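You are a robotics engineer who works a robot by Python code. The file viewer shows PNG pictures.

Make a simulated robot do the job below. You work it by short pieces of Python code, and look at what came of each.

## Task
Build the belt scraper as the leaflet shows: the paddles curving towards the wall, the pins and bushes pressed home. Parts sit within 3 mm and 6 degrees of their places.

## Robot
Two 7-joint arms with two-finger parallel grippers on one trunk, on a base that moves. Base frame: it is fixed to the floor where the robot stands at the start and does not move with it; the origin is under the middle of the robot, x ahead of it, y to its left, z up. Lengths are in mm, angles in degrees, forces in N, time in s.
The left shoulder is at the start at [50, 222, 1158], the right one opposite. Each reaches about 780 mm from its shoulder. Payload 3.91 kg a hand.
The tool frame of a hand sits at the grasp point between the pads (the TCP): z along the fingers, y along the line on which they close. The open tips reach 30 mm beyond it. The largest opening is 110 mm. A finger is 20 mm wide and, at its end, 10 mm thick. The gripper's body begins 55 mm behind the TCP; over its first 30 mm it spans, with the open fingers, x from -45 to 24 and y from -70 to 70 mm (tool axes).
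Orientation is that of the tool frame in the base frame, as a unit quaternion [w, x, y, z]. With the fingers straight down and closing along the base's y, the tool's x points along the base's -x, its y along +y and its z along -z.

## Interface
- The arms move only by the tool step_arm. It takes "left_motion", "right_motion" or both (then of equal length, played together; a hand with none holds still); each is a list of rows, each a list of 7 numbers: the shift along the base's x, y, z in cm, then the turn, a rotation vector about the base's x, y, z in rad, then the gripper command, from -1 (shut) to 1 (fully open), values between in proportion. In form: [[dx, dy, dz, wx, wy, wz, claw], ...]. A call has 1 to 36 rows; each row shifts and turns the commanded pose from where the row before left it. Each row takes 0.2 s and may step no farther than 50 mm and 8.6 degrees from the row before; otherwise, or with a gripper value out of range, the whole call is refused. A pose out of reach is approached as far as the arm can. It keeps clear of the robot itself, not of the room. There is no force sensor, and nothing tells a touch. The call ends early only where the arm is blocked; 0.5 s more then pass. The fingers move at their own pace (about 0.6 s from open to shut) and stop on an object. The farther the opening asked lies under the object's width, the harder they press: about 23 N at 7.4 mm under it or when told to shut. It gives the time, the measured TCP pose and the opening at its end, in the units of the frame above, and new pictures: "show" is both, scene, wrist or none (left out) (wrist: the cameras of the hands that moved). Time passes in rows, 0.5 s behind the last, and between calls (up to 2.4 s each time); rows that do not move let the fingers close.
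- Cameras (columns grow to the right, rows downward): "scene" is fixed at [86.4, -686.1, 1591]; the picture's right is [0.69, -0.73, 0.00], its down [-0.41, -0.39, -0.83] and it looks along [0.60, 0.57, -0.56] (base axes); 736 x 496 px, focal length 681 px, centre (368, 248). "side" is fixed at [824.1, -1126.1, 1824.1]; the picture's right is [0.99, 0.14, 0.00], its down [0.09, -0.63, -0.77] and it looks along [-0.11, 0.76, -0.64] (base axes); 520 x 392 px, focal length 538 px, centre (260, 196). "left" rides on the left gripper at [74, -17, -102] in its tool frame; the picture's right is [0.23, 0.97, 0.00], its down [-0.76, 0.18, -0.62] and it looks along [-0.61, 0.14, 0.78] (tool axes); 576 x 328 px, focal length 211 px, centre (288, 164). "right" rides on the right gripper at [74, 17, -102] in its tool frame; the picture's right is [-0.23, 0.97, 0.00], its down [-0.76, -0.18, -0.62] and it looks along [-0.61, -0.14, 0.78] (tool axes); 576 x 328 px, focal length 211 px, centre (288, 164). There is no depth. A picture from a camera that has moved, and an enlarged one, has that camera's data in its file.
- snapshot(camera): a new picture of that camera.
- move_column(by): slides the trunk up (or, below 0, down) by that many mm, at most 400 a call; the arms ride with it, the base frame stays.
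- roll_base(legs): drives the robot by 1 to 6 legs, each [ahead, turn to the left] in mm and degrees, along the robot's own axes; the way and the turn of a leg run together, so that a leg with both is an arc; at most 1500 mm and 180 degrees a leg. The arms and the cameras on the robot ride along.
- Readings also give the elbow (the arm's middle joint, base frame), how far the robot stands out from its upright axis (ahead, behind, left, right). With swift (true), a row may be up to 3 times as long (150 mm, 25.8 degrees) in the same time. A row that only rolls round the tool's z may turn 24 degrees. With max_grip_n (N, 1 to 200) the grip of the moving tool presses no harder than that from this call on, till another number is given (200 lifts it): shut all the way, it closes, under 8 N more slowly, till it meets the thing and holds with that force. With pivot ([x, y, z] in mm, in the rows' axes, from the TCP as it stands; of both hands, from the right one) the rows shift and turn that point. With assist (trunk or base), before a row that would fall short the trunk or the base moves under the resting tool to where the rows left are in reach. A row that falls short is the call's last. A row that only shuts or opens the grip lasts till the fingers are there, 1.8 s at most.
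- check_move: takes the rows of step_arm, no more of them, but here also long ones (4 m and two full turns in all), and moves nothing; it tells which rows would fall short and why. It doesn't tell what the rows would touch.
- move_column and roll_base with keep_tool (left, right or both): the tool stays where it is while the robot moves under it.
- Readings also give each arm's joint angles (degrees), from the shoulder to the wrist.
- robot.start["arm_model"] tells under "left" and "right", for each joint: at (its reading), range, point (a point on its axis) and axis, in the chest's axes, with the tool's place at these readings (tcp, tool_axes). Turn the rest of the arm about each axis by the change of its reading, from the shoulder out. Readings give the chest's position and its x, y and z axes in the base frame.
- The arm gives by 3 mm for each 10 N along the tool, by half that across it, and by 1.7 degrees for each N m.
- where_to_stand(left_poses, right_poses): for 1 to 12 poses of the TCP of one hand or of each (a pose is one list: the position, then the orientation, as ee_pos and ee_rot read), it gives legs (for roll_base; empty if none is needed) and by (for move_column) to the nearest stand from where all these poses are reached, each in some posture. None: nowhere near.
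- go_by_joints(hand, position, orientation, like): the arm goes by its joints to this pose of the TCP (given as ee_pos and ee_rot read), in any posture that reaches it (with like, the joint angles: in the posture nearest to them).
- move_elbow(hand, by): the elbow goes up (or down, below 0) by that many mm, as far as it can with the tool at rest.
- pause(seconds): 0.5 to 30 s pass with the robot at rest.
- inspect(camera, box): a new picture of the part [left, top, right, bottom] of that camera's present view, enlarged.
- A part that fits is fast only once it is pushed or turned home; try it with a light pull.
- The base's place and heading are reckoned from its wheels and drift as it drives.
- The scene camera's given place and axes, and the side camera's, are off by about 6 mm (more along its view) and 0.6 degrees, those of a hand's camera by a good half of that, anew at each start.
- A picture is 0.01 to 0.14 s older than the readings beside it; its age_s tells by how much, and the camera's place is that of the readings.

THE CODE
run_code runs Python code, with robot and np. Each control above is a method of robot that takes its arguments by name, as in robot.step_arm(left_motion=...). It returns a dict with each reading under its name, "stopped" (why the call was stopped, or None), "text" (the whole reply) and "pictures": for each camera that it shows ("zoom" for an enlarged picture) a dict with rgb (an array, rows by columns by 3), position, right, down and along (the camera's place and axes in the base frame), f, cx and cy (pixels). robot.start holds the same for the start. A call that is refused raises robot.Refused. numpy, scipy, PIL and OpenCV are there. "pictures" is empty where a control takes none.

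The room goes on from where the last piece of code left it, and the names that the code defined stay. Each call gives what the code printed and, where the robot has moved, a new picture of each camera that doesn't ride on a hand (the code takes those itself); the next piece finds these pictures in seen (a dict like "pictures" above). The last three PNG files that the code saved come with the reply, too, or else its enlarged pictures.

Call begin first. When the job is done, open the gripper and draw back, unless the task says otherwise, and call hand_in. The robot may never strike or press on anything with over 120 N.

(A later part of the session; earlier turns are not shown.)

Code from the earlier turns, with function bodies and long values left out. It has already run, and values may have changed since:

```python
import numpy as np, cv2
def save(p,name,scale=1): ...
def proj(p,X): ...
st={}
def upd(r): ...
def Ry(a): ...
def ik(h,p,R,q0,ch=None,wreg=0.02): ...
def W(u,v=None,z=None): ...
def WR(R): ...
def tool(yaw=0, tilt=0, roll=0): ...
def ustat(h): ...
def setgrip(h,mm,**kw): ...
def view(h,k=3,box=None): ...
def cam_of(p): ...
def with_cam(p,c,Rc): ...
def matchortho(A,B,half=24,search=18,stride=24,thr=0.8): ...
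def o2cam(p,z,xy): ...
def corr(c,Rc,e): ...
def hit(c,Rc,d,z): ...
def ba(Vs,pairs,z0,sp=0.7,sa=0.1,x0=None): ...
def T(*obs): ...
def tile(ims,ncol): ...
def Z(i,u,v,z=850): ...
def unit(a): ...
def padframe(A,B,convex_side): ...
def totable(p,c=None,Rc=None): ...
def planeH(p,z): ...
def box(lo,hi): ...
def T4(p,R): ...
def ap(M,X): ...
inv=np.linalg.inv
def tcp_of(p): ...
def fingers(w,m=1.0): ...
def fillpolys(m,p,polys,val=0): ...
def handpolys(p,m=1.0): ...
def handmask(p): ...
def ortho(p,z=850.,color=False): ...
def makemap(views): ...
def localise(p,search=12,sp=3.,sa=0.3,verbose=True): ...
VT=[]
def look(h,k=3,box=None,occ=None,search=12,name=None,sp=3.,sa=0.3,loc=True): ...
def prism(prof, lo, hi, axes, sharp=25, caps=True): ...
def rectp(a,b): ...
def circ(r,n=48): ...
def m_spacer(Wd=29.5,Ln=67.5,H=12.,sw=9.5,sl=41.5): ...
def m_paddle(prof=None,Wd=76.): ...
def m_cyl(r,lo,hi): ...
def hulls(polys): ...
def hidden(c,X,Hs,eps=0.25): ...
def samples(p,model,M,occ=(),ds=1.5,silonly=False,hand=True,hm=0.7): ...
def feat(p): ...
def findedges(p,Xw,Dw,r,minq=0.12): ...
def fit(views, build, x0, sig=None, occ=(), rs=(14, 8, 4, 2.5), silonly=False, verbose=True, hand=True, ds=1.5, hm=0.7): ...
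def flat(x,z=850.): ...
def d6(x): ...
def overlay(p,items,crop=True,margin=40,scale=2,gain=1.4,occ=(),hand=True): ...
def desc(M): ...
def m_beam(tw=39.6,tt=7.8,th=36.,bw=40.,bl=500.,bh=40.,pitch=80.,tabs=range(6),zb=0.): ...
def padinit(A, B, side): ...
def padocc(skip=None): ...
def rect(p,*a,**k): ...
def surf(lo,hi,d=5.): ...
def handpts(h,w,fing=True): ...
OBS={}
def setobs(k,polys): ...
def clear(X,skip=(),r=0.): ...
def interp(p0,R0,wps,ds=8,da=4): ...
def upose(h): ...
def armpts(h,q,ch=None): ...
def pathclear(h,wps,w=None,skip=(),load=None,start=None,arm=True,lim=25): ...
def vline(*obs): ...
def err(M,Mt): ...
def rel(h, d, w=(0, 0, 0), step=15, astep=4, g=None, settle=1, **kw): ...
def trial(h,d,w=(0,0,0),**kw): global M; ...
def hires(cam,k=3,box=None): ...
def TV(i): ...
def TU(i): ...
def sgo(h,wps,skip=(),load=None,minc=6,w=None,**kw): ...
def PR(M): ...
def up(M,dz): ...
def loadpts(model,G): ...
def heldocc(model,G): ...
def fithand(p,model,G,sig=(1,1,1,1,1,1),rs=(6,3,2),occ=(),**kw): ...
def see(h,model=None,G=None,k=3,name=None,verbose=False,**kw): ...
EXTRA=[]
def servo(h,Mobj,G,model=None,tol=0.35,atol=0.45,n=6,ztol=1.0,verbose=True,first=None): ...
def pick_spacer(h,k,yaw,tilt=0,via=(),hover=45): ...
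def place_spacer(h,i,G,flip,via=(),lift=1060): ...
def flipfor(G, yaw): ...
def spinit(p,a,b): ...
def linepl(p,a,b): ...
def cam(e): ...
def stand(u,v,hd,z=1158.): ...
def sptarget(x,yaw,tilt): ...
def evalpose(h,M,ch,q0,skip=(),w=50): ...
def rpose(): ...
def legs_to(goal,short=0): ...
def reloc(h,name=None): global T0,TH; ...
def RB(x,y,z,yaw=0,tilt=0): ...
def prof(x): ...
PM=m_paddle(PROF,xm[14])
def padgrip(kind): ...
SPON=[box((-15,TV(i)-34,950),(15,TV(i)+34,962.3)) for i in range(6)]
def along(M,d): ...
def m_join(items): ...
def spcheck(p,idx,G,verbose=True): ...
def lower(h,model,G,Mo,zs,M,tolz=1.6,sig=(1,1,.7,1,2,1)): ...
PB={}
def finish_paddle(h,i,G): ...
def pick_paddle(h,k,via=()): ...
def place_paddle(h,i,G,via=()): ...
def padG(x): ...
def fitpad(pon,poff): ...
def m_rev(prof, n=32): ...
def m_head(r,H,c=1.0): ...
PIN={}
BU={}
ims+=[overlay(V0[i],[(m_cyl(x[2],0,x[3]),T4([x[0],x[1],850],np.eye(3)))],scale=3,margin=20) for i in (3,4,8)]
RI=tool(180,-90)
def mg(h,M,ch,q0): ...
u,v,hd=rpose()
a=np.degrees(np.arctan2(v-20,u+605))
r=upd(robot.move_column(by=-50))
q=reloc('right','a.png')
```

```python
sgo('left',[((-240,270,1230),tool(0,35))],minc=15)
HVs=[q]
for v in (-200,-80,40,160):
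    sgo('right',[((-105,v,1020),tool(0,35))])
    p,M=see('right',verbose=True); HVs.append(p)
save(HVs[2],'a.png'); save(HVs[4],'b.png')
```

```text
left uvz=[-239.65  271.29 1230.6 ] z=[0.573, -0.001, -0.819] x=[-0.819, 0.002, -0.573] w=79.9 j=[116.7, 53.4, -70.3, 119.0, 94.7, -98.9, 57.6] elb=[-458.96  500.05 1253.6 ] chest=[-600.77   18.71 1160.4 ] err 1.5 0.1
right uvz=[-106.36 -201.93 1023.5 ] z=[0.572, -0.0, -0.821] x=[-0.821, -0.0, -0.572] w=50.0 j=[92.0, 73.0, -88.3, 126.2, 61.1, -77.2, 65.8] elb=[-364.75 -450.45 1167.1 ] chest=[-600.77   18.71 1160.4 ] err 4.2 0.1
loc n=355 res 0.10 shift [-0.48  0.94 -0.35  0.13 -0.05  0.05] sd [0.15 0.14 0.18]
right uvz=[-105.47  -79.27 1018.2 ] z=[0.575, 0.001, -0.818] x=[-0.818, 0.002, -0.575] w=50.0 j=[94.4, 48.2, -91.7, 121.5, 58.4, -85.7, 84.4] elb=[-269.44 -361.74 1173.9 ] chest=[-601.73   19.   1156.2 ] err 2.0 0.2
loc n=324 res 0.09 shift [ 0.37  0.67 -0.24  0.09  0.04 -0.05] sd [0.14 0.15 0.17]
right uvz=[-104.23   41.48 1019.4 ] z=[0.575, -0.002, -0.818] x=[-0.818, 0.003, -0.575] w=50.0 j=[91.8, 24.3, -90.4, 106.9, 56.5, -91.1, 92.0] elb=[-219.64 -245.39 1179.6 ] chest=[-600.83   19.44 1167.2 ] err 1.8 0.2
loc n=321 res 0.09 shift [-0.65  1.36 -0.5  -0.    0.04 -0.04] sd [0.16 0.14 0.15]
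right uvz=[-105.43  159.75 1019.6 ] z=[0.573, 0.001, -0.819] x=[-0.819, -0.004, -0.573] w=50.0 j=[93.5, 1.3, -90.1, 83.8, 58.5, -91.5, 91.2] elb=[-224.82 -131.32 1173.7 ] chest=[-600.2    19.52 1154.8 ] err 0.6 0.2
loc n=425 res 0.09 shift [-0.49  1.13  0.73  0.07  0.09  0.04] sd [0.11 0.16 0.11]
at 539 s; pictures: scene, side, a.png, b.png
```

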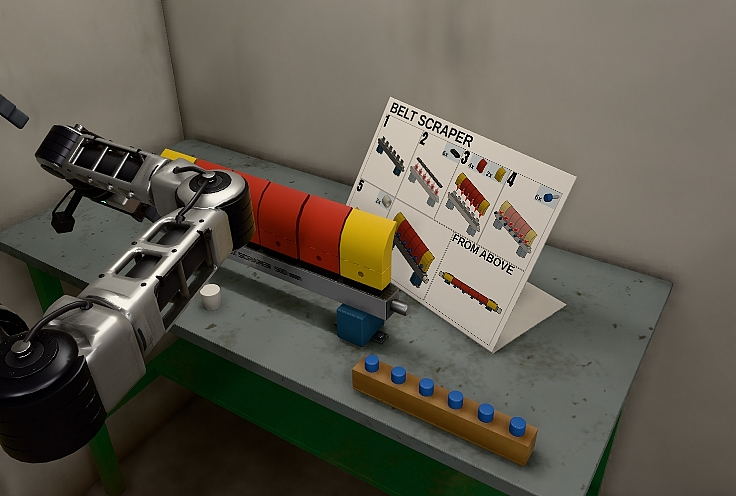

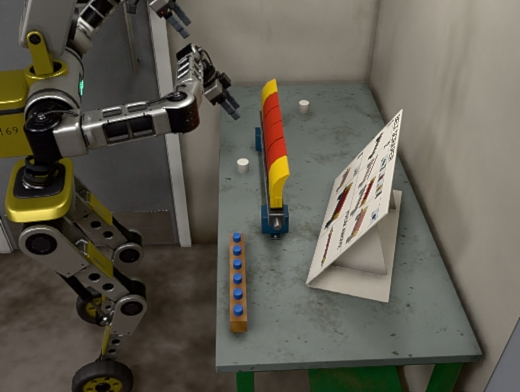

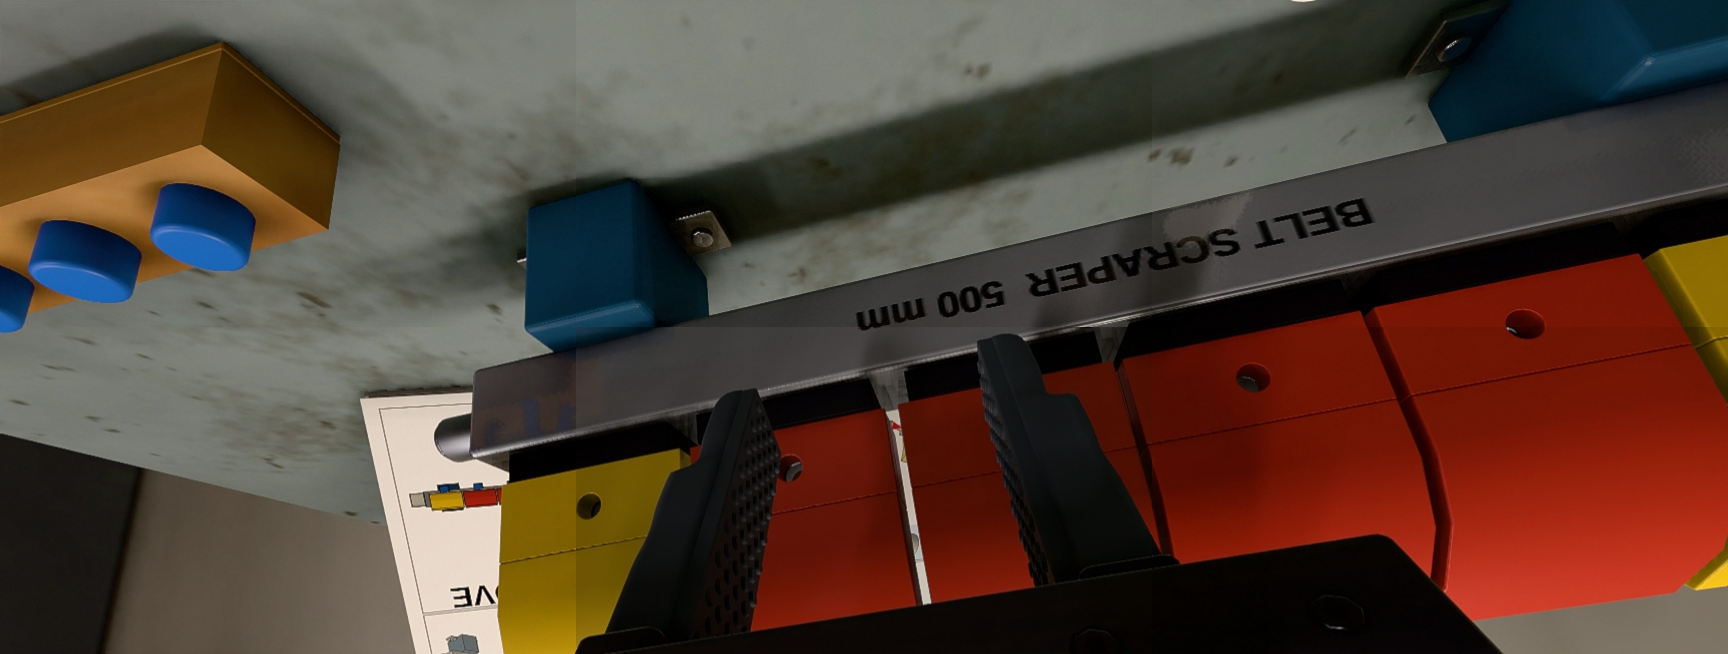

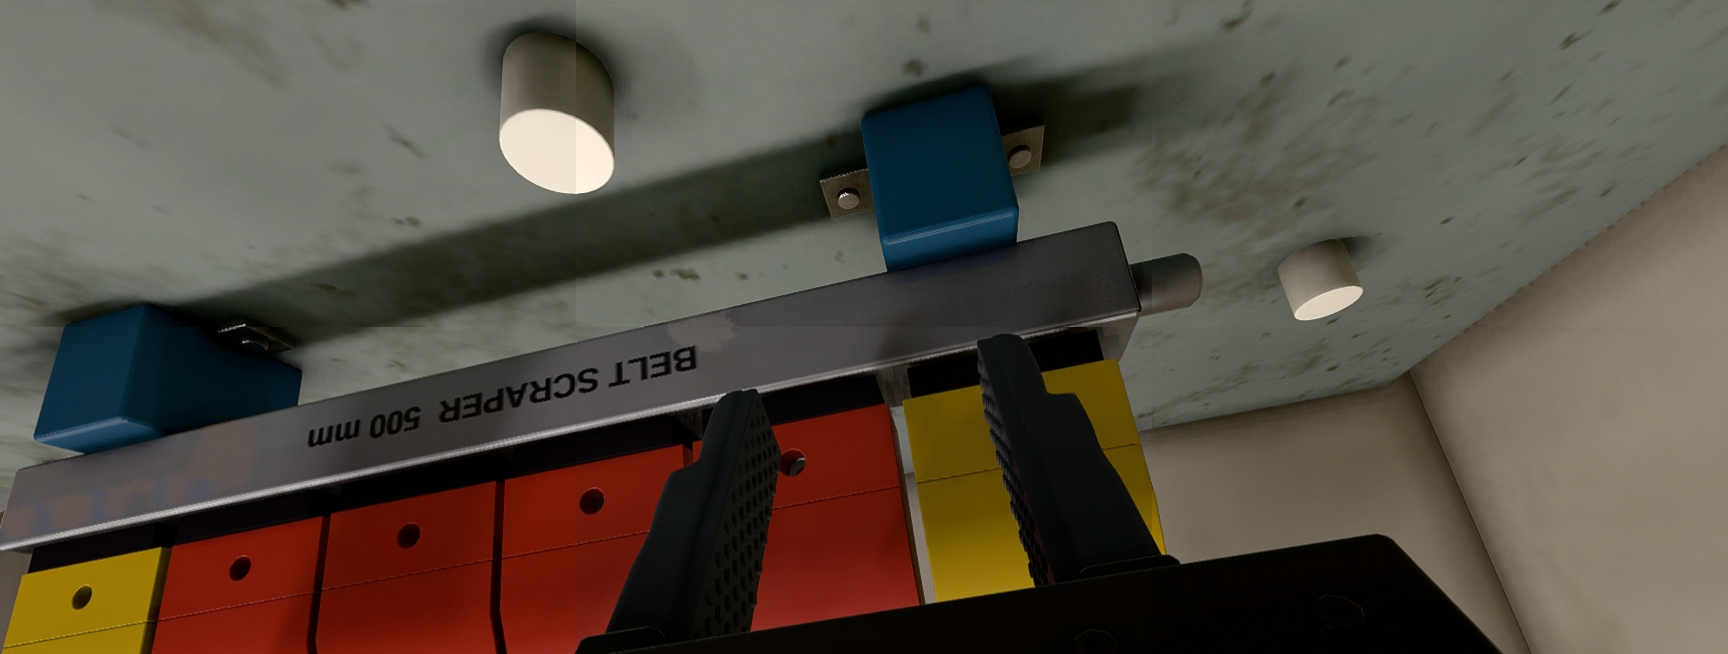

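```python
def m_front(r=5.1,hz=16.,hole=True):
    ex=np.array([-1.,0,0]); n=-13.83; hw=37.8; E=[]
    P=lambda y,z:np.array([n,y,z],float)
    for a,b in ((P(-hw,0),P(hw,0)),(P(-hw,0),P(-hw,50)),(P(hw,0),P(hw,50))): E.append((a,b,ex,ex,True))
    c=circ(r,32)
    if hole: E+=[(P(c[k][0],hz+c[k][1]),P(c[k-1][0],hz+c[k-1][1]),ex,ex,True) for k in range(32)]
    return dict(E=E,S=PM['S'])
sgo('right',[((-105,200,1020),tool(0,35))]); p,M=see('right',verbose=True); HVs.append(p)
PF={}
for i in range(6):
    x=fit(HVs,lambda x,p:(m_front(x[4],x[5]),flat(x,x[3])),[TU(i),TV(i),0,962.2,5.1,16],sig=(1,1,.5,.2,.5,.5),rs=(5,3,2)); PF[i]=x
ims=[rect(p,(PF[i][0]-13.83,TV(i),978),(0,-1,0),(0,0,1),(-12,12),(-12,12),ppm=12,grid=5,gain=1.5) for i,p in ((0,HVs[1]),(1,HVs[0]),(2,HVs[3]),(3,HVs[3]),(4,HVs[2]),(5,HVs[5]))]
save(tile(ims,3),'a.png')
```

```text
Traceback (most recent call last):
  File "code83", line 9, in <module>
    sgo('right',[((-105,200,1020),tool(0,35))]); p,M=see('right',verbose=True); HVs.append(p)
    ~~~^^^^^^^^^^^^^^^^^^^^^^^^^^^^^^^^^^^^^^^^
RuntimeError: right hand would fall short: row 2 (row 2: the arm would meet the other arm; short by 5.0 mm and 0.0 degrees; the last pose is in reach with the trunk moved by 50.0 mm; with assist the robot looks for a place from which the rows are in reach)
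at 539 s; pictures: scene, side
```

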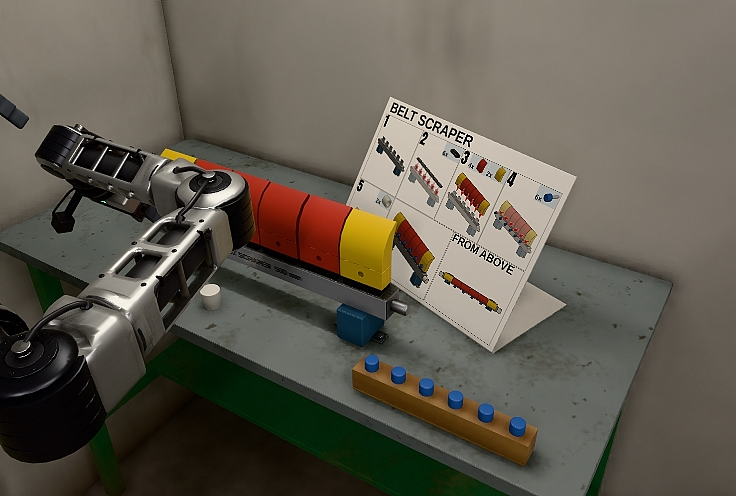

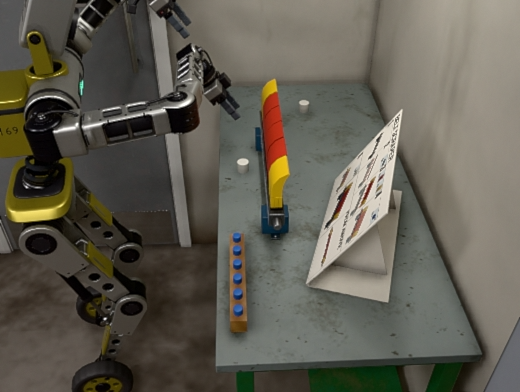

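```python
sgo('right',[((-105,100,1020),tool(0,35))]); p,M=see('right',verbose=True); HVs.append(p)
PF={}
for i in range(6):
    x=fit(HVs,lambda x,p:(m_front(x[4],x[5]),flat(x,x[3])),[TU(i),TV(i),0,962.2,5.1,16],sig=(1,1,.5,.2,.5,.5),rs=(5,3,2)); PF[i]=x
ims=[rect(p,(PF[i][0]-13.83,TV(i),978),(0,-1,0),(0,0,1),(-12,12),(-12,12),ppm=12,grid=5,gain=1.5) for i,p in ((0,HVs[1]),(1,HVs[0]),(2,HVs[3]),(3,HVs[3]),(4,HVs[2]),(5,HVs[5]))]
save(tile(ims,3),'a.png')
```

```text
right uvz=[-106.19  100.68 1019.6 ] z=[0.575, 0.001, -0.818] x=[-0.818, 0.002, -0.575] w=50.0 j=[92.8, 13.0, -89.4, 96.9, 57.7, -92.8, 92.4] elb=[-217.53 -188.32 1166.5 ] chest=[-600.12   19.91 1154.9 ] err 1.4 0.2
loc n=357 res 0.08 shift [-0.56  1.77  0.25 -0.04  0.06  0.03] sd [0.12 0.13 0.12]
fit [  -0.21 -200.34    0.14  961.86    4.96   16.32] n=690 res 0.10 px inl 1.00 sd [0.05 0.06 0.05 0.04 0.04 0.07]
fit [   0.78 -120.78    0.08  962.03    4.96   16.2 ] n=705 res 0.12 px inl 1.00 sd [0.04 0.04 0.05 0.04 0.04 0.06]
fit [ -0.14 -39.99  -0.19 962.08   5.    16.17] n=636 res 0.14 px inl 1.00 sd [0.04 0.03 0.07 0.04 0.04 0.07]
fit [  0.4   39.4    0.29 962.15   5.    16.14] n=654 res 0.19 px inl 1.00 sd [0.04 0.03 0.07 0.04 0.04 0.06]
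fit [  0.14 119.39   0.36 962.13   5.    16.13] n=549 res 0.23 px inl 1.00 sd [0.06 0.05 0.06 0.05 0.04 0.06]
fit [  0.3  200.77   0.01 962.02   4.98  16.21] n=420 res 0.19 px inl 1.00 sd [0.08 0.05 0.06 0.05 0.05 0.08]
at 540 s; pictures: scene, side, a.png
```

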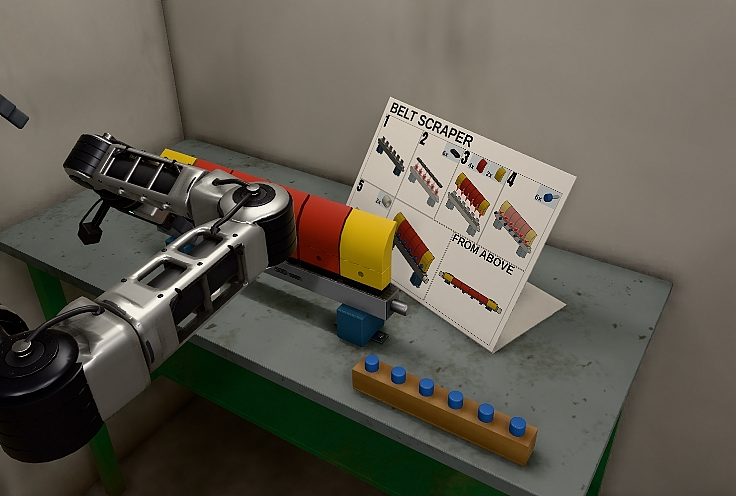

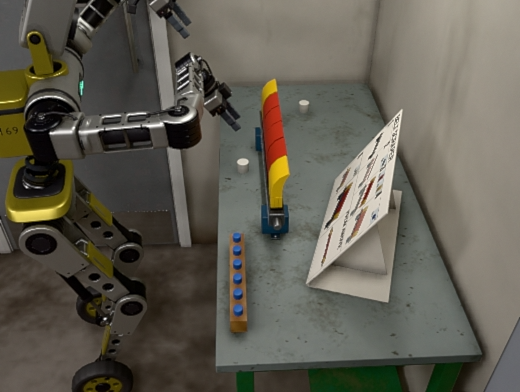

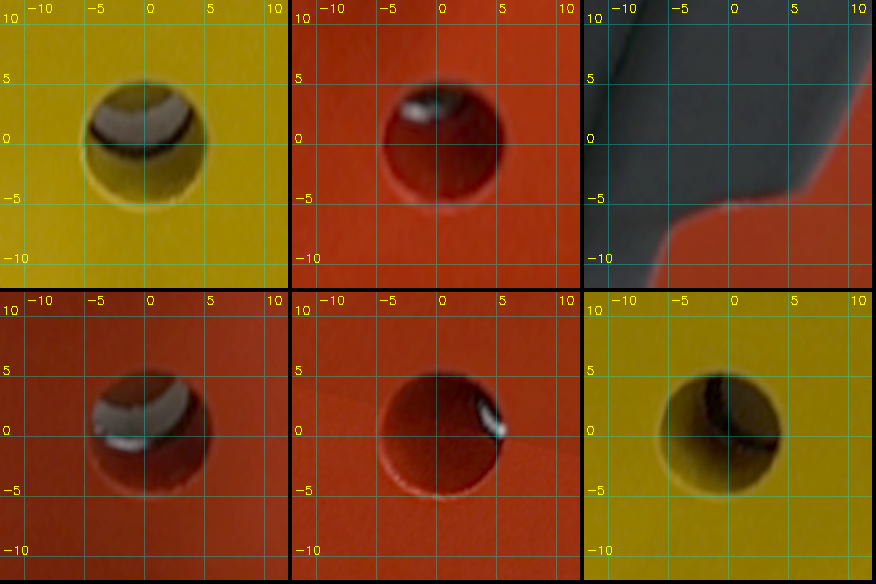

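```python
h='right'; HEAD=m_head(10.47,15.45)
for i in range(6): PB[i]=flat(PF[i],PF[i][3]); setobs('pad%d'%i,[ap(PB[i],S) for S in PM['S']])
EXTRA[:]=[ap(PB[i],S) for i in range(6) for S in PM['S']]+SPON+[box((-118,-520,850),(-82,-250,890))]
def pick_pin(h,j,via=()):
    Mo=T4([PIN[j][0],PIN[j][1],890],np.eye(3)); Mt=T4([PIN[j][0],PIN[j][1],923.],tool(90))
    if abs(st[h+'_grip_width']-40)>3: setgrip(h,40)
    sgo(h,list(via)+[PR(up(Mt,90)),PR(up(Mt,30))])
    p,M=see(h,verbose=True)
    x=fit([p],lambda x,p:(HEAD,T4([x[0],x[1],890],np.eye(3))),PIN[j][:2],rs=(8,4,2),silonly=True); assert np.abs(x-PIN[j][:2]).max()<3
    if np.abs(x-PIN[j][:2]).max()>0.6: print('pin has moved',x-PIN[j][:2]); Mo[:2,3]=x; Mt[:2,3]=x
    d,w=err(M,up(Mt,5)); rel(h,d,w*0.8,step=8)
    p,M=see(h); d,w=err(M,Mt); print(' before last',d,w); rel(h,d*[.7,.7,1],step=4)
    p,M=see(h); d,w=err(M,Mt); print(' at',d,w)
    if abs(d[0])>0.7: rel(h,d*[.7,.7,.5])
    setgrip(h,26); setgrip(h,0); assert 17<st[h+'_grip_width']<22.5
    p,M=see(h); d,w=err(M,Mt); print(' shut',d,w); G=inv(M)@Mo; G[1,3]=0
    im=overlay(p,[(HEAD,M@G)],scale=3,margin=70)
    rel(h,(0,0,15),step=3); rel(h,(0,0,35),step=6); OBS.pop('pin%d'%j)
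    return G,im
G,im=pick_pin(h,0,via=[((-150,-100,1050),tool(20,15))])
p=look(h,k=6,box=[240,70,336,178],loc=False); M=tcp_of(p)
save(tile([im,overlay(p,[(HEAD,M@G)],scale=1.5,margin=250)],2),'a.png')
```

```text
right width 40.1
clear {'pin0': 17.5, 'pad0': 19.9}
right uvz=[ -99.65 -274.2   953.7 ] z=[-0.006, -0.002, -1.0] x=[0.002, -1.0, 0.002] w=40.1 j=[83.7, 67.4, -84.6, 95.3, 87.6, -90.1, -52.8] elb=[-339.63 -431.66 1144.9 ] chest=[-601.02   18.46 1158.5 ] err 1.5 0.4
loc n=255 res 0.07 shift [-1.05  0.65 -0.77  0.07 -0.04 -0.05] sd [0.22 0.31 0.21]
fit [-100.   -273.16] n=36 res 0.37 px inl 1.00 sd [0.08 0.12]
 before last [-0.43  1.23 -5.95] [ 0.07 -0.09 -0.12]
 at [ 0.13  0.34 -0.24] [ 0.08 -0.11 -0.11]
right width 25.9
right width 19.3
 shut [ 0.11  0.33 -0.19] [ 0.08 -0.1  -0.1 ]
at 554 s; pictures: scene, side, a.png
```

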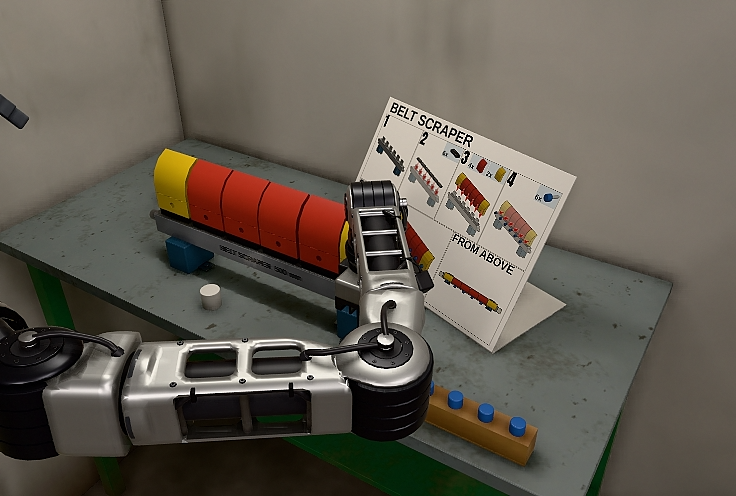

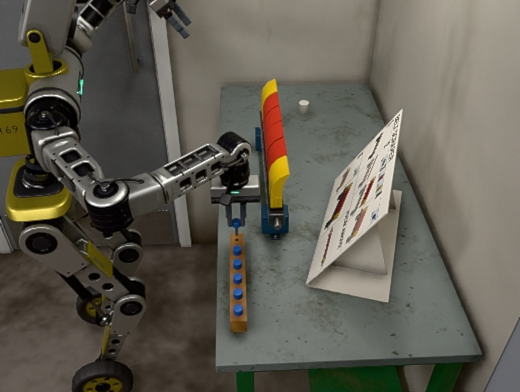

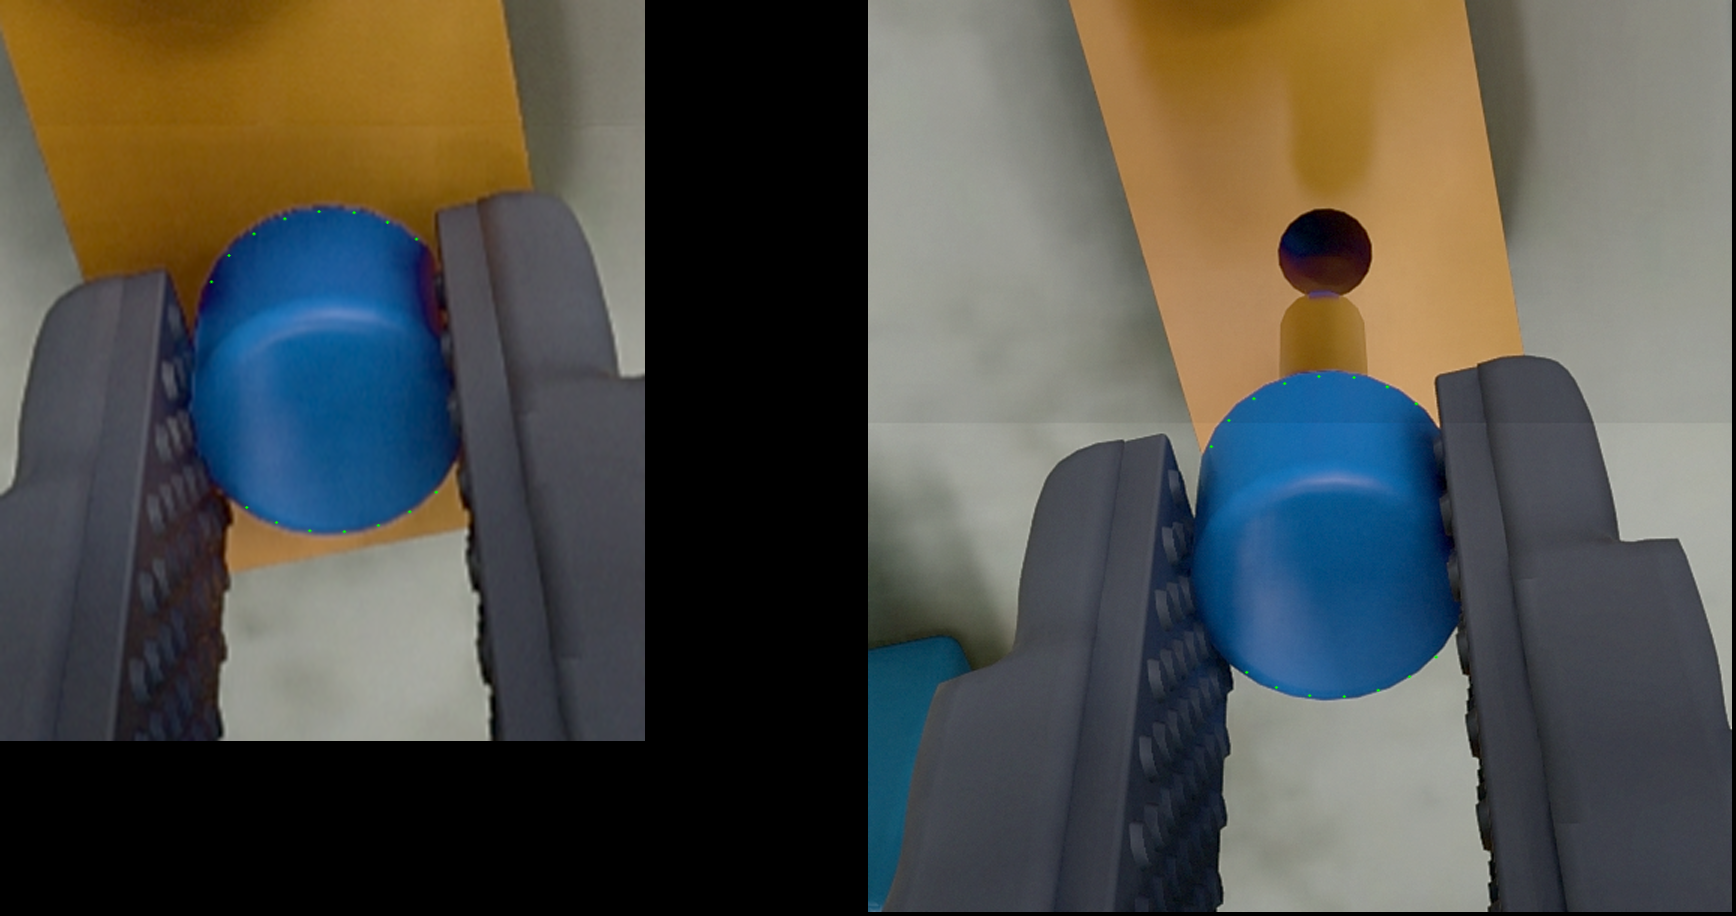

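```python
sgo(h,[((-130,-273,1020),None),((-150,-200,1010),tool(150,-40)),((-140,-120,978),RI)],minc=10)
sgo('left',[((-230,230,1150),tool(-30,20)),((-110,160,1100),tool(-90,40))],minc=15)
Mr=T4(*upose('right'))
pl=look('left',k=3,loc=False); uv=proj(pl,(Mr@G)[:3,3])/3; print(uv)
pl=look('left',k=6,box=[uv[0]-48,uv[1]-27,uv[0]+48,uv[1]+27],loc=False); save(pl,'a.png',2)
Mp=Mr@G; save(rect(pl,Mp[:3,3],-Mp[:3,2],(0,0,1),(-30,50),(-20,20),ppm=12,grid=5,gain=1.3),'b.png')
p=look(h,k=3,loc=False,name='c.png')
```

```text
clear {'pad0': 23.5}
right uvz=[-138.84 -118.14  978.  ] z=[1.0, 0.009, -0.001] x=[0.001, -0.003, 1.0] w=19.3 j=[76.3, 52.2, -120.8, 134.4, -33.2, -100.1, -67.8] elb=[-292.8  -380.88 1095.7 ] chest=[-601.32   20.55 1151.  ] err 2.2 0.5
clear {'arm-door': 20.6}
left uvz=[-108.99  158.22 1099.2 ] z=[-0.001, -0.643, -0.765] x=[-0.001, 0.765, -0.643] w=79.9 j=[86.1, 28.4, -65.2, 74.6, 112.6, -86.6, -50.8] elb=[-343.72  414.69 1143.  ] chest=[-600.93   19.97 1154.4 ] err 2.2 0.1
[272.71 130.52]
at 563 s; pictures: scene, side, a.png, b.png, c.png
```

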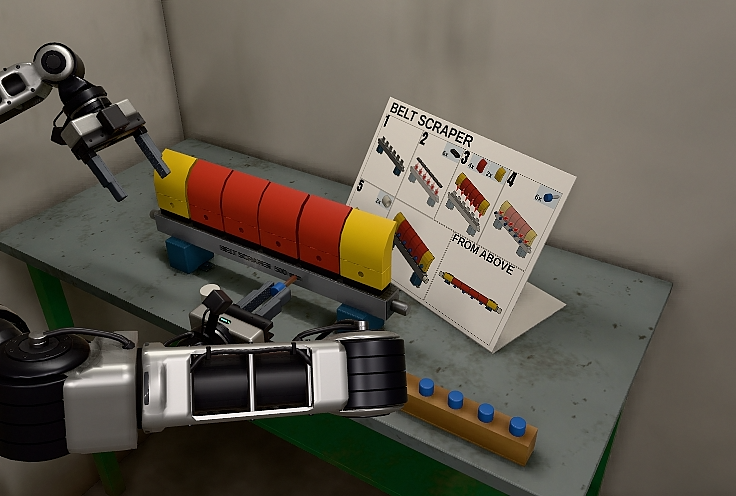

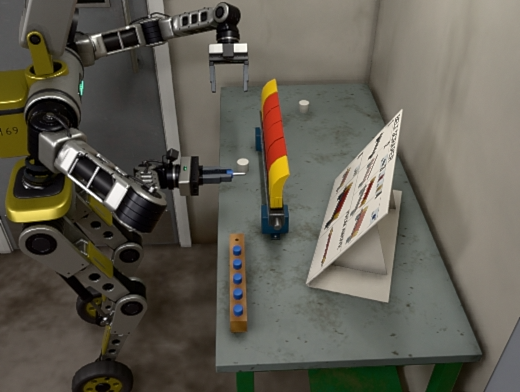

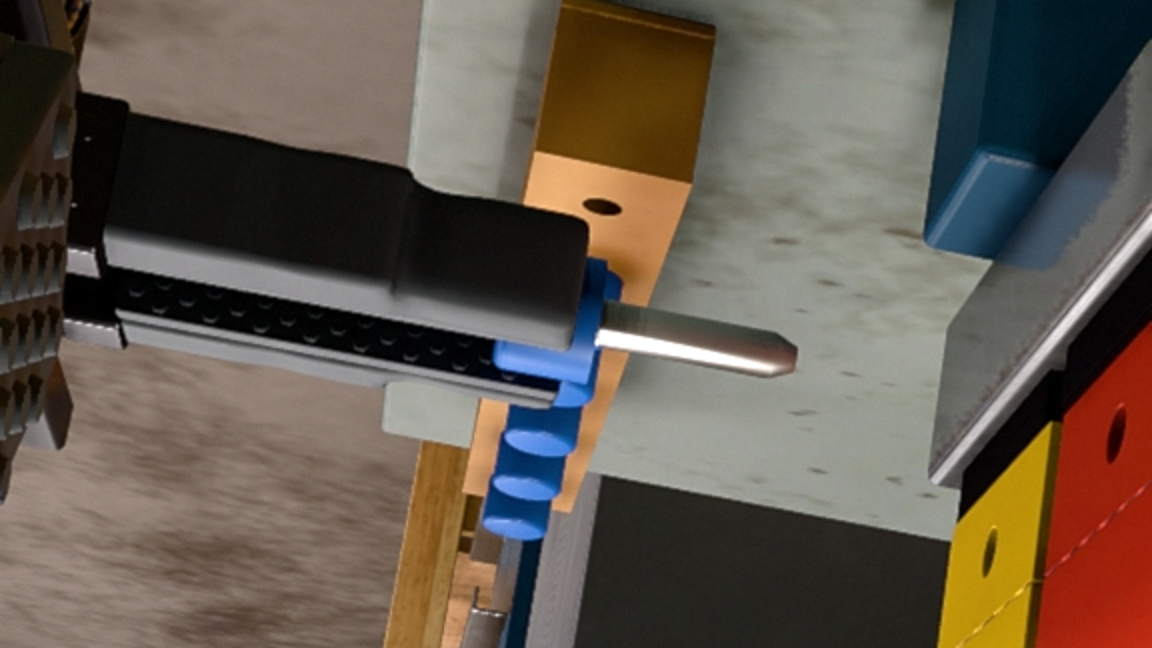

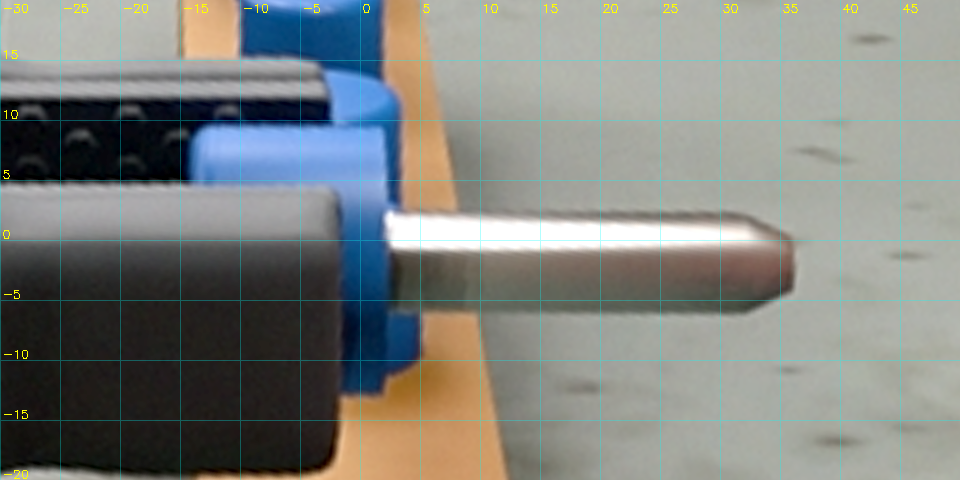

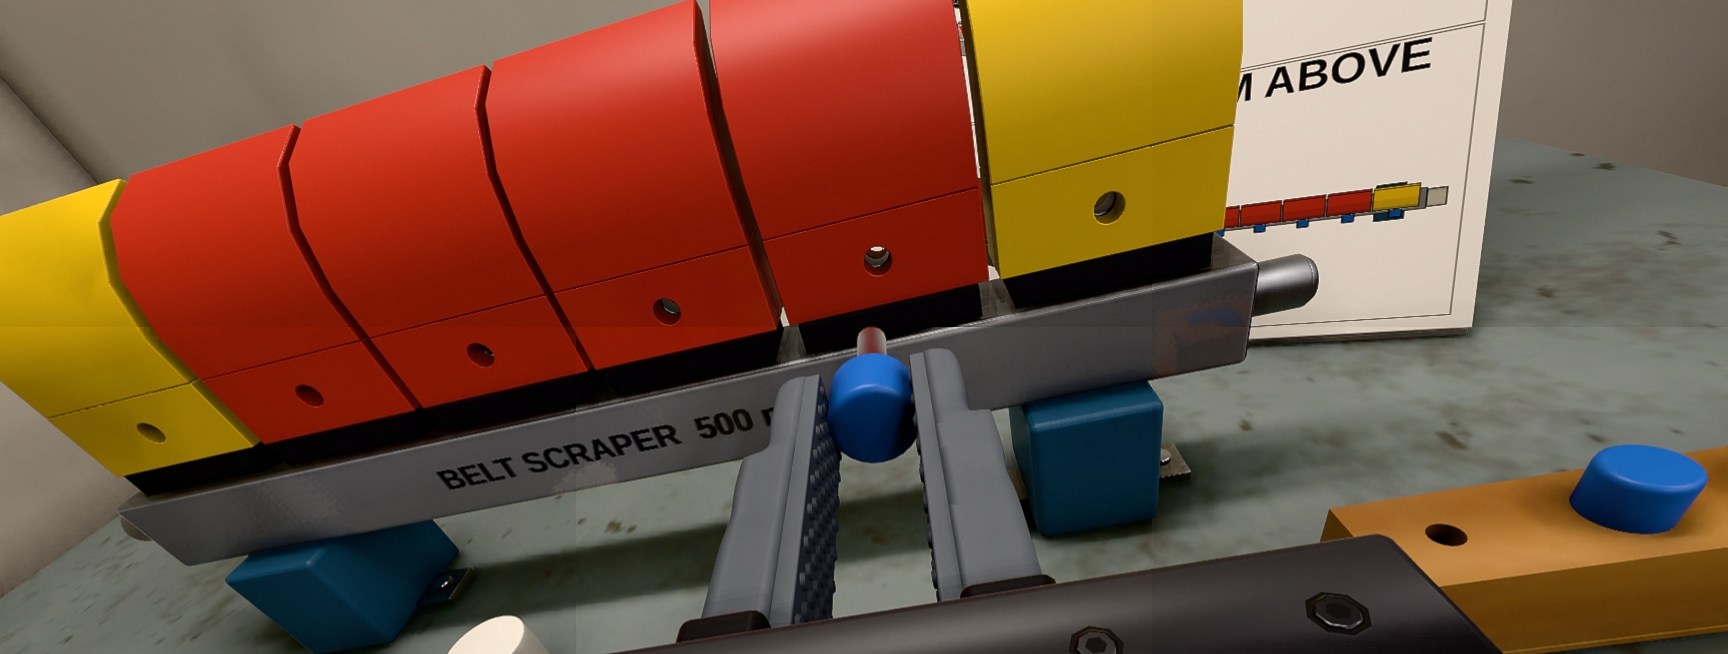

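```python
lib17=r'''
PINM=m_rev([(2,-34),(4,-30),(4,-0.01),(10.5,0),(10.5,14.5),(9.3,15.8)],24)
PINM['S']=[PINM['S'][0],PINM['S'][1],PINM['S'][3],PINM['S'][4]]
PINNED={}
def frontmodel(skip=()):
    return m_join([(m_front(PF[i][4],PF[i][5],hole=(i not in PINNED and i not in skip)),PB[i]) for i in range(6)])
def seef(h,G,skip=(),model=None,name=None,verbose=False,rs=(10,5,2.5)):
    p=look(h,k=3,loc=False,name=name); c0,R0=cam_of(p); FM=frontmodel(skip)
    occ=[ap(tcp_of(p)@G,S) for S in (model or PINM)['S']] if G is not None else []
    occ+=[ap(Mx,S) for Mx in PINNED.values() for S in PINM['S']]
    def D(x): return T4(c0,np.eye(3))@d6(x)@T4(-c0,np.eye(3))
    x=fit([p],lambda x,p:(FM,D(x)),np.zeros(6),sig=(2,2,2,.12,.12,.12),occ=occ,rs=rs,ds=2,verbose=verbose,hm=1.5)
    Mc=inv(D(x))@T4(c0,R0); q=with_cam(p,Mc[:3,3],Mc[:3,:3]); q['loc']=fit.last['n'] if fit.last['inl']>0.6 else 0; VT[-1]=q
    if not q['loc']: print('POOR FIT',fit.last)
    return q,tcp_of(q)
def axiserr(Mp,axis):
    a=Mp[:3,2]; c=np.cross(a,axis); return np.degrees(c)
def hole(i): return np.array([PF[i][0]-13.83,(PF[i][1]+TV(i))/2,978.15])
def pinstate(M,G,i):
    Mp=M@G; tip=ap(Mp,[0,0,-34]); H=hole(i)
    return dict(gap=H[0]-Mp[0,3],tip=H-tip,head=H-Mp[:3,3],w=axiserr(Mp,[-1,0,0]))
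def fitpin(p,G):
    M=tcp_of(p); x=fit([p],lambda x,p:(PINM,M@G@T4([0,0,0],np.eye(3))@inv(G)@T4([x[0],x[1],x[2]],np.eye(3))@T4([0,0,25],Ry(x[3]))@T4([0,0,-25],np.eye(3))@G),np.zeros(4),sig=(.6,.3,.3,1),rs=(5,2.5),silonly=True,ds=0.8,verbose=False)
    return x
def alignpin(h,i,G,gap=38.,n=6,tol=0.45):
    for k in range(n):
        p,M=seef(h,G); assert p['loc']; s=pinstate(M,G,i); print('  align gap %.1f'%s['gap'],'tip',s['tip'][1:],'w',s['w'])
        e=np.r_[s['gap']-gap,s['tip'][1:]]; w=s['w']
        if (np.abs(e[1:]).max()<tol and abs(e[0])<1.3 and np.abs(w).max()<0.5) or k==n-1: break
        assert np.abs(e[1:]).max()<10 and np.abs(w).max()<4
        w=np.where(np.abs(w)>0.33,w*(0.9 if np.abs(w).max()>1 else 0.6),0)
        tip=ap(M@G,[0,0,-34]); rel(h,e*np.where(np.abs(e)>1.2,0.9,0.65)-np.cross(np.radians(w),tip-M[:3,3]),w,step=6)
    return p,M
'''
open('lib17.py','w').write(lib17); exec(lib17)
p,M=seef(h,G,verbose=True); print(desc(M),desc(p['tu'])); print(fitpin(p,G),fit.last)
i=0; Mt=T4(hole(i)-[33+46,0,0],RI)
sgo(h,[PR(T4([-30,0,0],np.eye(3))@Mt),PR(Mt)],load=loadpts(PINM,G))
p,M=alignpin(h,i,G); print(fitpin(p,G),fit.last)
save(overlay(p,[(PINM,M@G),(m_front(PF[i][4],PF[i][5]),PB[i])],scale=2.5,margin=20,occ=[ap(M@G,S) for S in PINM['S']][:0]),'a.png')
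```

```text
fit [-1.24 -0.4  -0.46 -0.13  0.06 -0.11] n=675 res 0.14 px inl 0.98 sd [0.15 0.11 0.4  0.01 0.1  0.02]
p=[-138.66, -119.41, 978.12] rv=[-126.87, -0.38, -126.67] p=[-139.46, -118.73, 978.6] rv=[-127.17, -0.18, -126.69]
[ 0.04 -0.22  0.06 -0.06] {'n': 77, 'res': 0.15881899547285747, 'inl': 1.0, 'sd': array([0.15, 0.06, 0.24, 0.26])}
clear {'pad0': 11.8, 'beam': 13.4}
right uvz=[ -92.91 -201.94  977.2 ] z=[1.0, -0.001, 0.001] x=[-0.001, 0.002, 1.0] w=19.3 j=[79.4, 69.3, -120.8, 128.2, -37.1, -79.0, -61.5] elb=[-353.22 -439.58 1121.5 ] chest=[-601.06   19.79 1154.4 ] err 1.9 0.1
  align gap 45.4 tip [-0.36  0.96] w [ 0.    0.09 -0.23]
  align gap 39.5 tip [0.09 0.27] w [ 0.    0.04 -0.27]
  align gap 37.9 tip [ 0.76 -0.58] w [ 0.    0.02 -0.25]
  align gap 38.0 tip [0.81 0.57] w [-0.   -0.01 -0.24]
  align gap 37.0 tip [ 0.22 -0.43] w [ 0.    0.01 -0.26]
[ 0.17 -0.22 -0.04 -0.3 ] {'n': 76, 'res': 0.16300972646627693, 'inl': 1.0, 'sd': array([0.16, 0.06, 0.25, 0.25])}
at 569 s; pictures: scene, side, a.png
```

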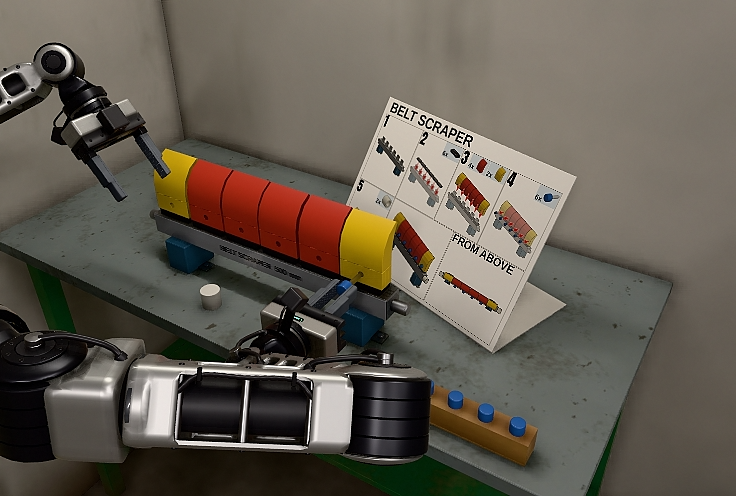

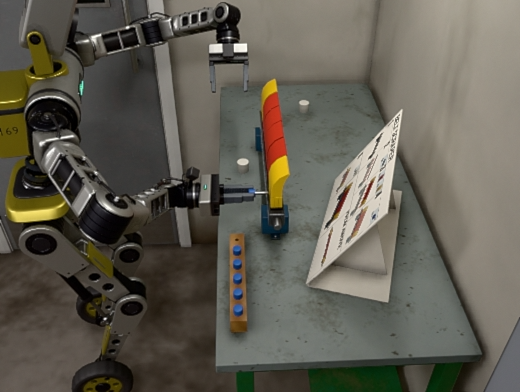

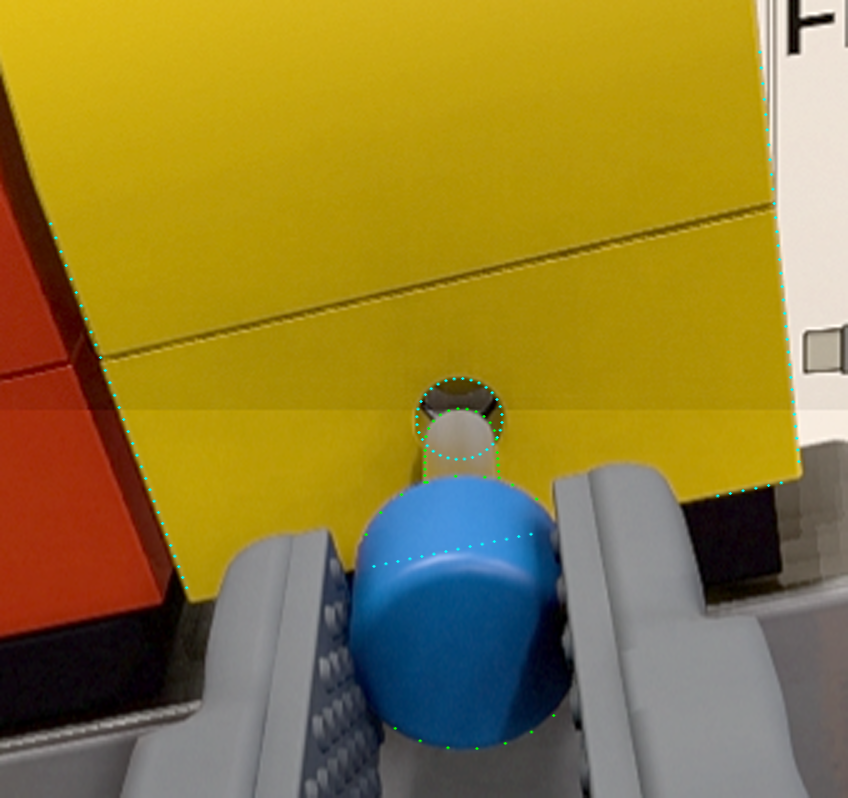

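```python
G[1,3]=-0.22
def pushpin(h,i,G,M,steps,maxlag=3.0):
    s=pinstate(M,G,i); cmd=s['gap']
    for g in steps:
        lat=(s['tip'][1:]+s['head'][1:])/2*0.4
        rel(h,np.r_[cmd-g,lat],step=2.5); cmd=g
        p,M=seef(h,G,skip=(i,)); s=pinstate(M,G,i); x=fitpin(p,G)
        print('asked %.1f gap %.2f'%(g,s['gap']),'lat',s['head'][1:],'w',s['w'],'pin in hand',x,'w',st[h+'_grip_width'])
        if s['gap']-g>maxlag or abs(x[2])>1.5 or abs(x[0])>1.5: print('resistance'); break
    return p,M,cmd
p,M,cmd=pushpin(h,i,G,M,[28,18,10,5,2,0])
save(overlay(p,[(PINM,M@G)],scale=2.5,margin=90),'a.png')
```

```text
asked 28.0 gap 27.07 lat [0.08 0.04] w [-0.   -0.03 -0.28] pin in hand [ 0.16 -0.03 -0.02 -0.17] w 19.3
asked 18.0 gap 18.75 lat [ 0.18 -0.53] w [-0.   -0.08 -0.2 ] pin in hand [ 0.18 -0.03 -0.04 -0.1 ] w 19.3
asked 10.0 gap 13.65 lat [ 0.18 -0.46] w [ 0.    0.05 -0.28] pin in hand [ 0.19 -0.   -0.07 -0.03] w 19.3
resistance
at 575 s; pictures: scene, side, a.png
```

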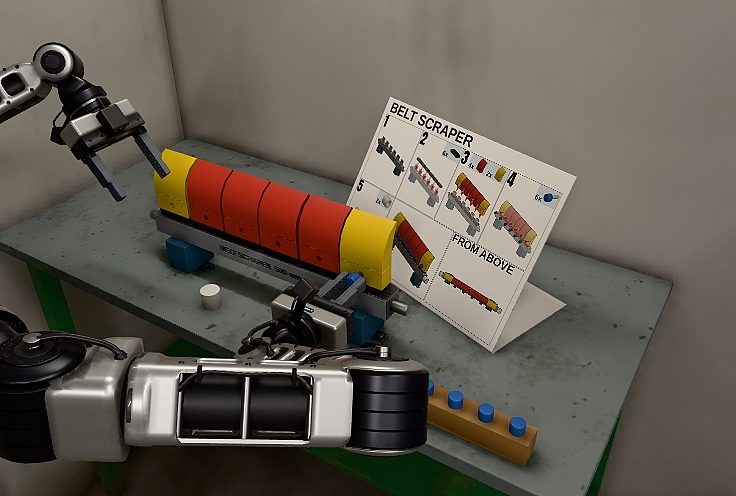

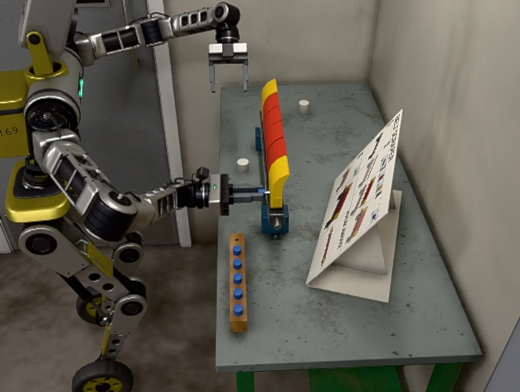

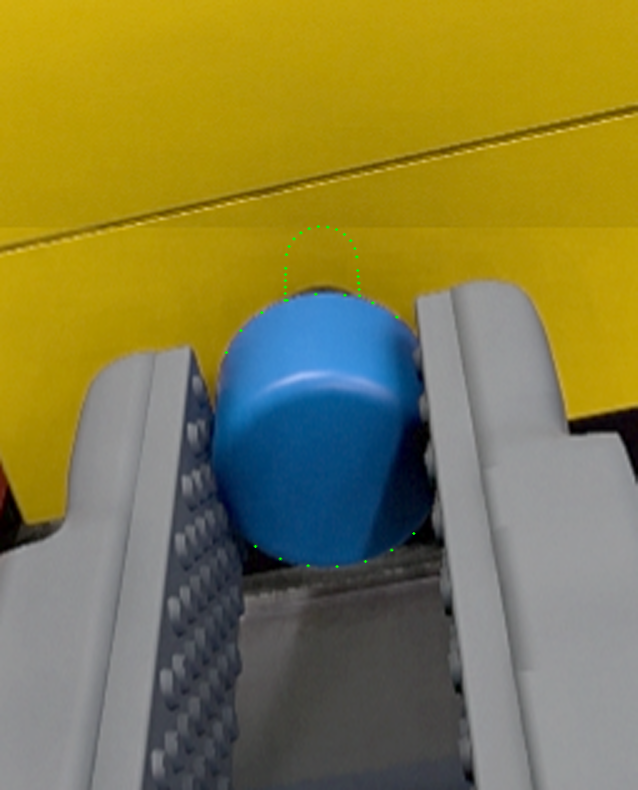

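```python
def pushpin(h,i,G,M,steps,maxlag=3.0,cmd=None):
    s=pinstate(M,G,i); cmd=s['gap'] if cmd is None else cmd
    for g in steps:
        lat=(s['tip'][1:]+s['head'][1:])/2*0.3
        rel(h,np.r_[cmd-g,lat],step=2.5); cmd=g
        p,M=seef(h,G,skip=(i,)); s=pinstate(M,G,i); x=fitpin(p,G)
        print('asked %.1f gap %.2f'%(g,s['gap']),'lat',s['head'][1:],'w',s['w'],'pin in hand',x,'w',st[h+'_grip_width'])
        if s['gap']-g>maxlag or abs(x[2])>1.5 or abs(x[0])>1.5: print('resistance'); break
    return p,M,cmd
p,M,cmd=pushpin(h,i,G,M,[7,4,1],maxlag=7,cmd=cmd)
save(overlay(p,[(PINM,M@G)],scale=2.5,margin=90),'a.png')
```

```text
asked 7.0 gap 9.86 lat [ 0.08 -0.48] w [-0.   -0.04 -0.1 ] pin in hand [ 0.19  0.02 -0.25  0.43] w 19.3
asked 4.0 gap 7.14 lat [ 0.13 -0.47] w [ 0.    0.01 -0.2 ] pin in hand [ 0.19  0.01 -0.27  0.37] w 19.3
asked 1.0 gap 4.49 lat [ 0.13 -0.32] w [ 0.    0.25 -0.25] pin in hand [ 0.14  0.   -0.23  1.35] w 19.3
at 578 s; pictures: scene, side, a.png
```

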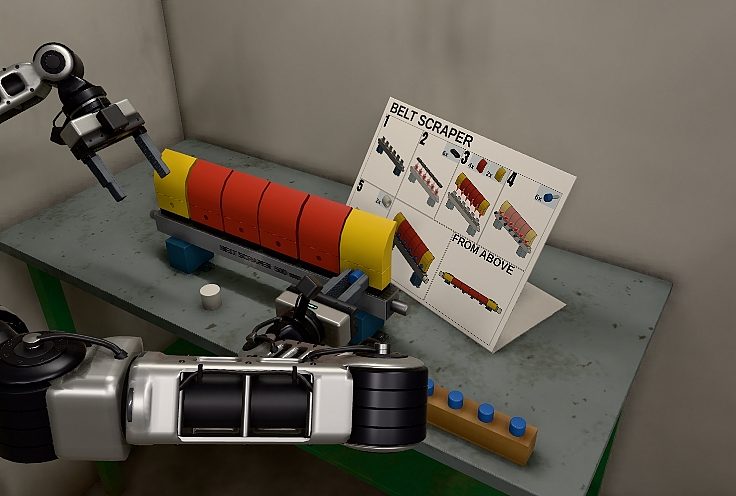

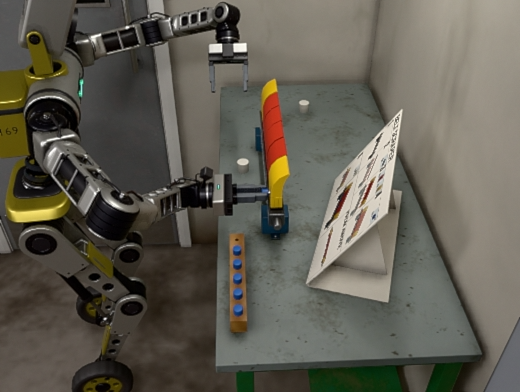

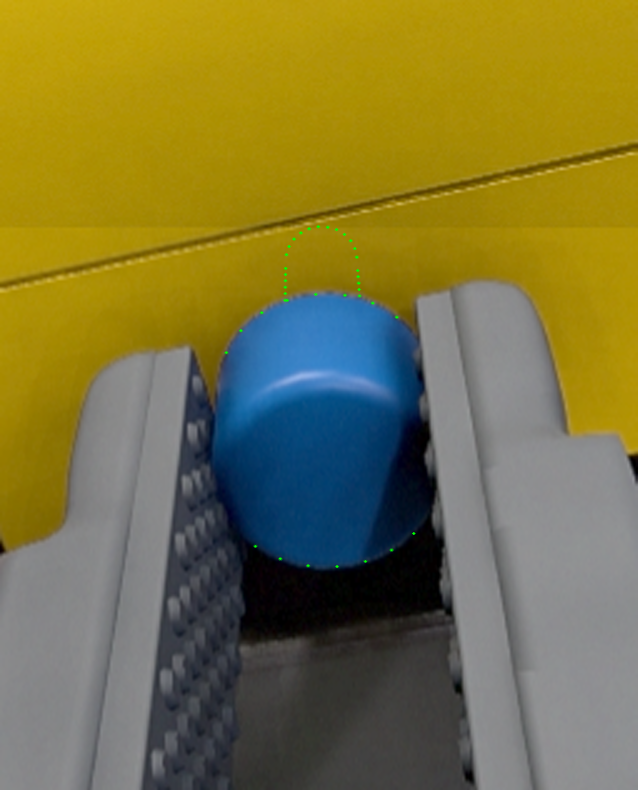

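```python
p,M,cmd=pushpin(h,i,G,M,[-2,-4.5,-7,-9],maxlag=8,cmd=cmd)
save(overlay(p,[(PINM,M@G)],scale=2.5,margin=90),'a.png')
```

```text
asked -2.0 gap 0.89 lat [ 0.08 -0.34] w [ 0.    0.25 -0.18] pin in hand [-0.    0.06 -0.12 -0.88] w 19.3
asked -4.5 gap 0.04 lat [ 0.18 -0.56] w [ 0.    0.21 -0.16] pin in hand [-0.    0.03 -0.11 -0.84] w 19.3
asked -7.0 gap -0.20 lat [ 0.12 -0.51] w [ 0.    0.32 -0.13] pin in hand [-0.08 -0.01 -0.18 -0.32] w 19.3
asked -9.0 gap -1.27 lat [ 0.1  -0.39] w [ 0.    0.07 -0.06] pin in hand [-0.36 -0.11 -0.4  -0.1 ] w 19.3
at 583 s; pictures: scene, side, a.png
```

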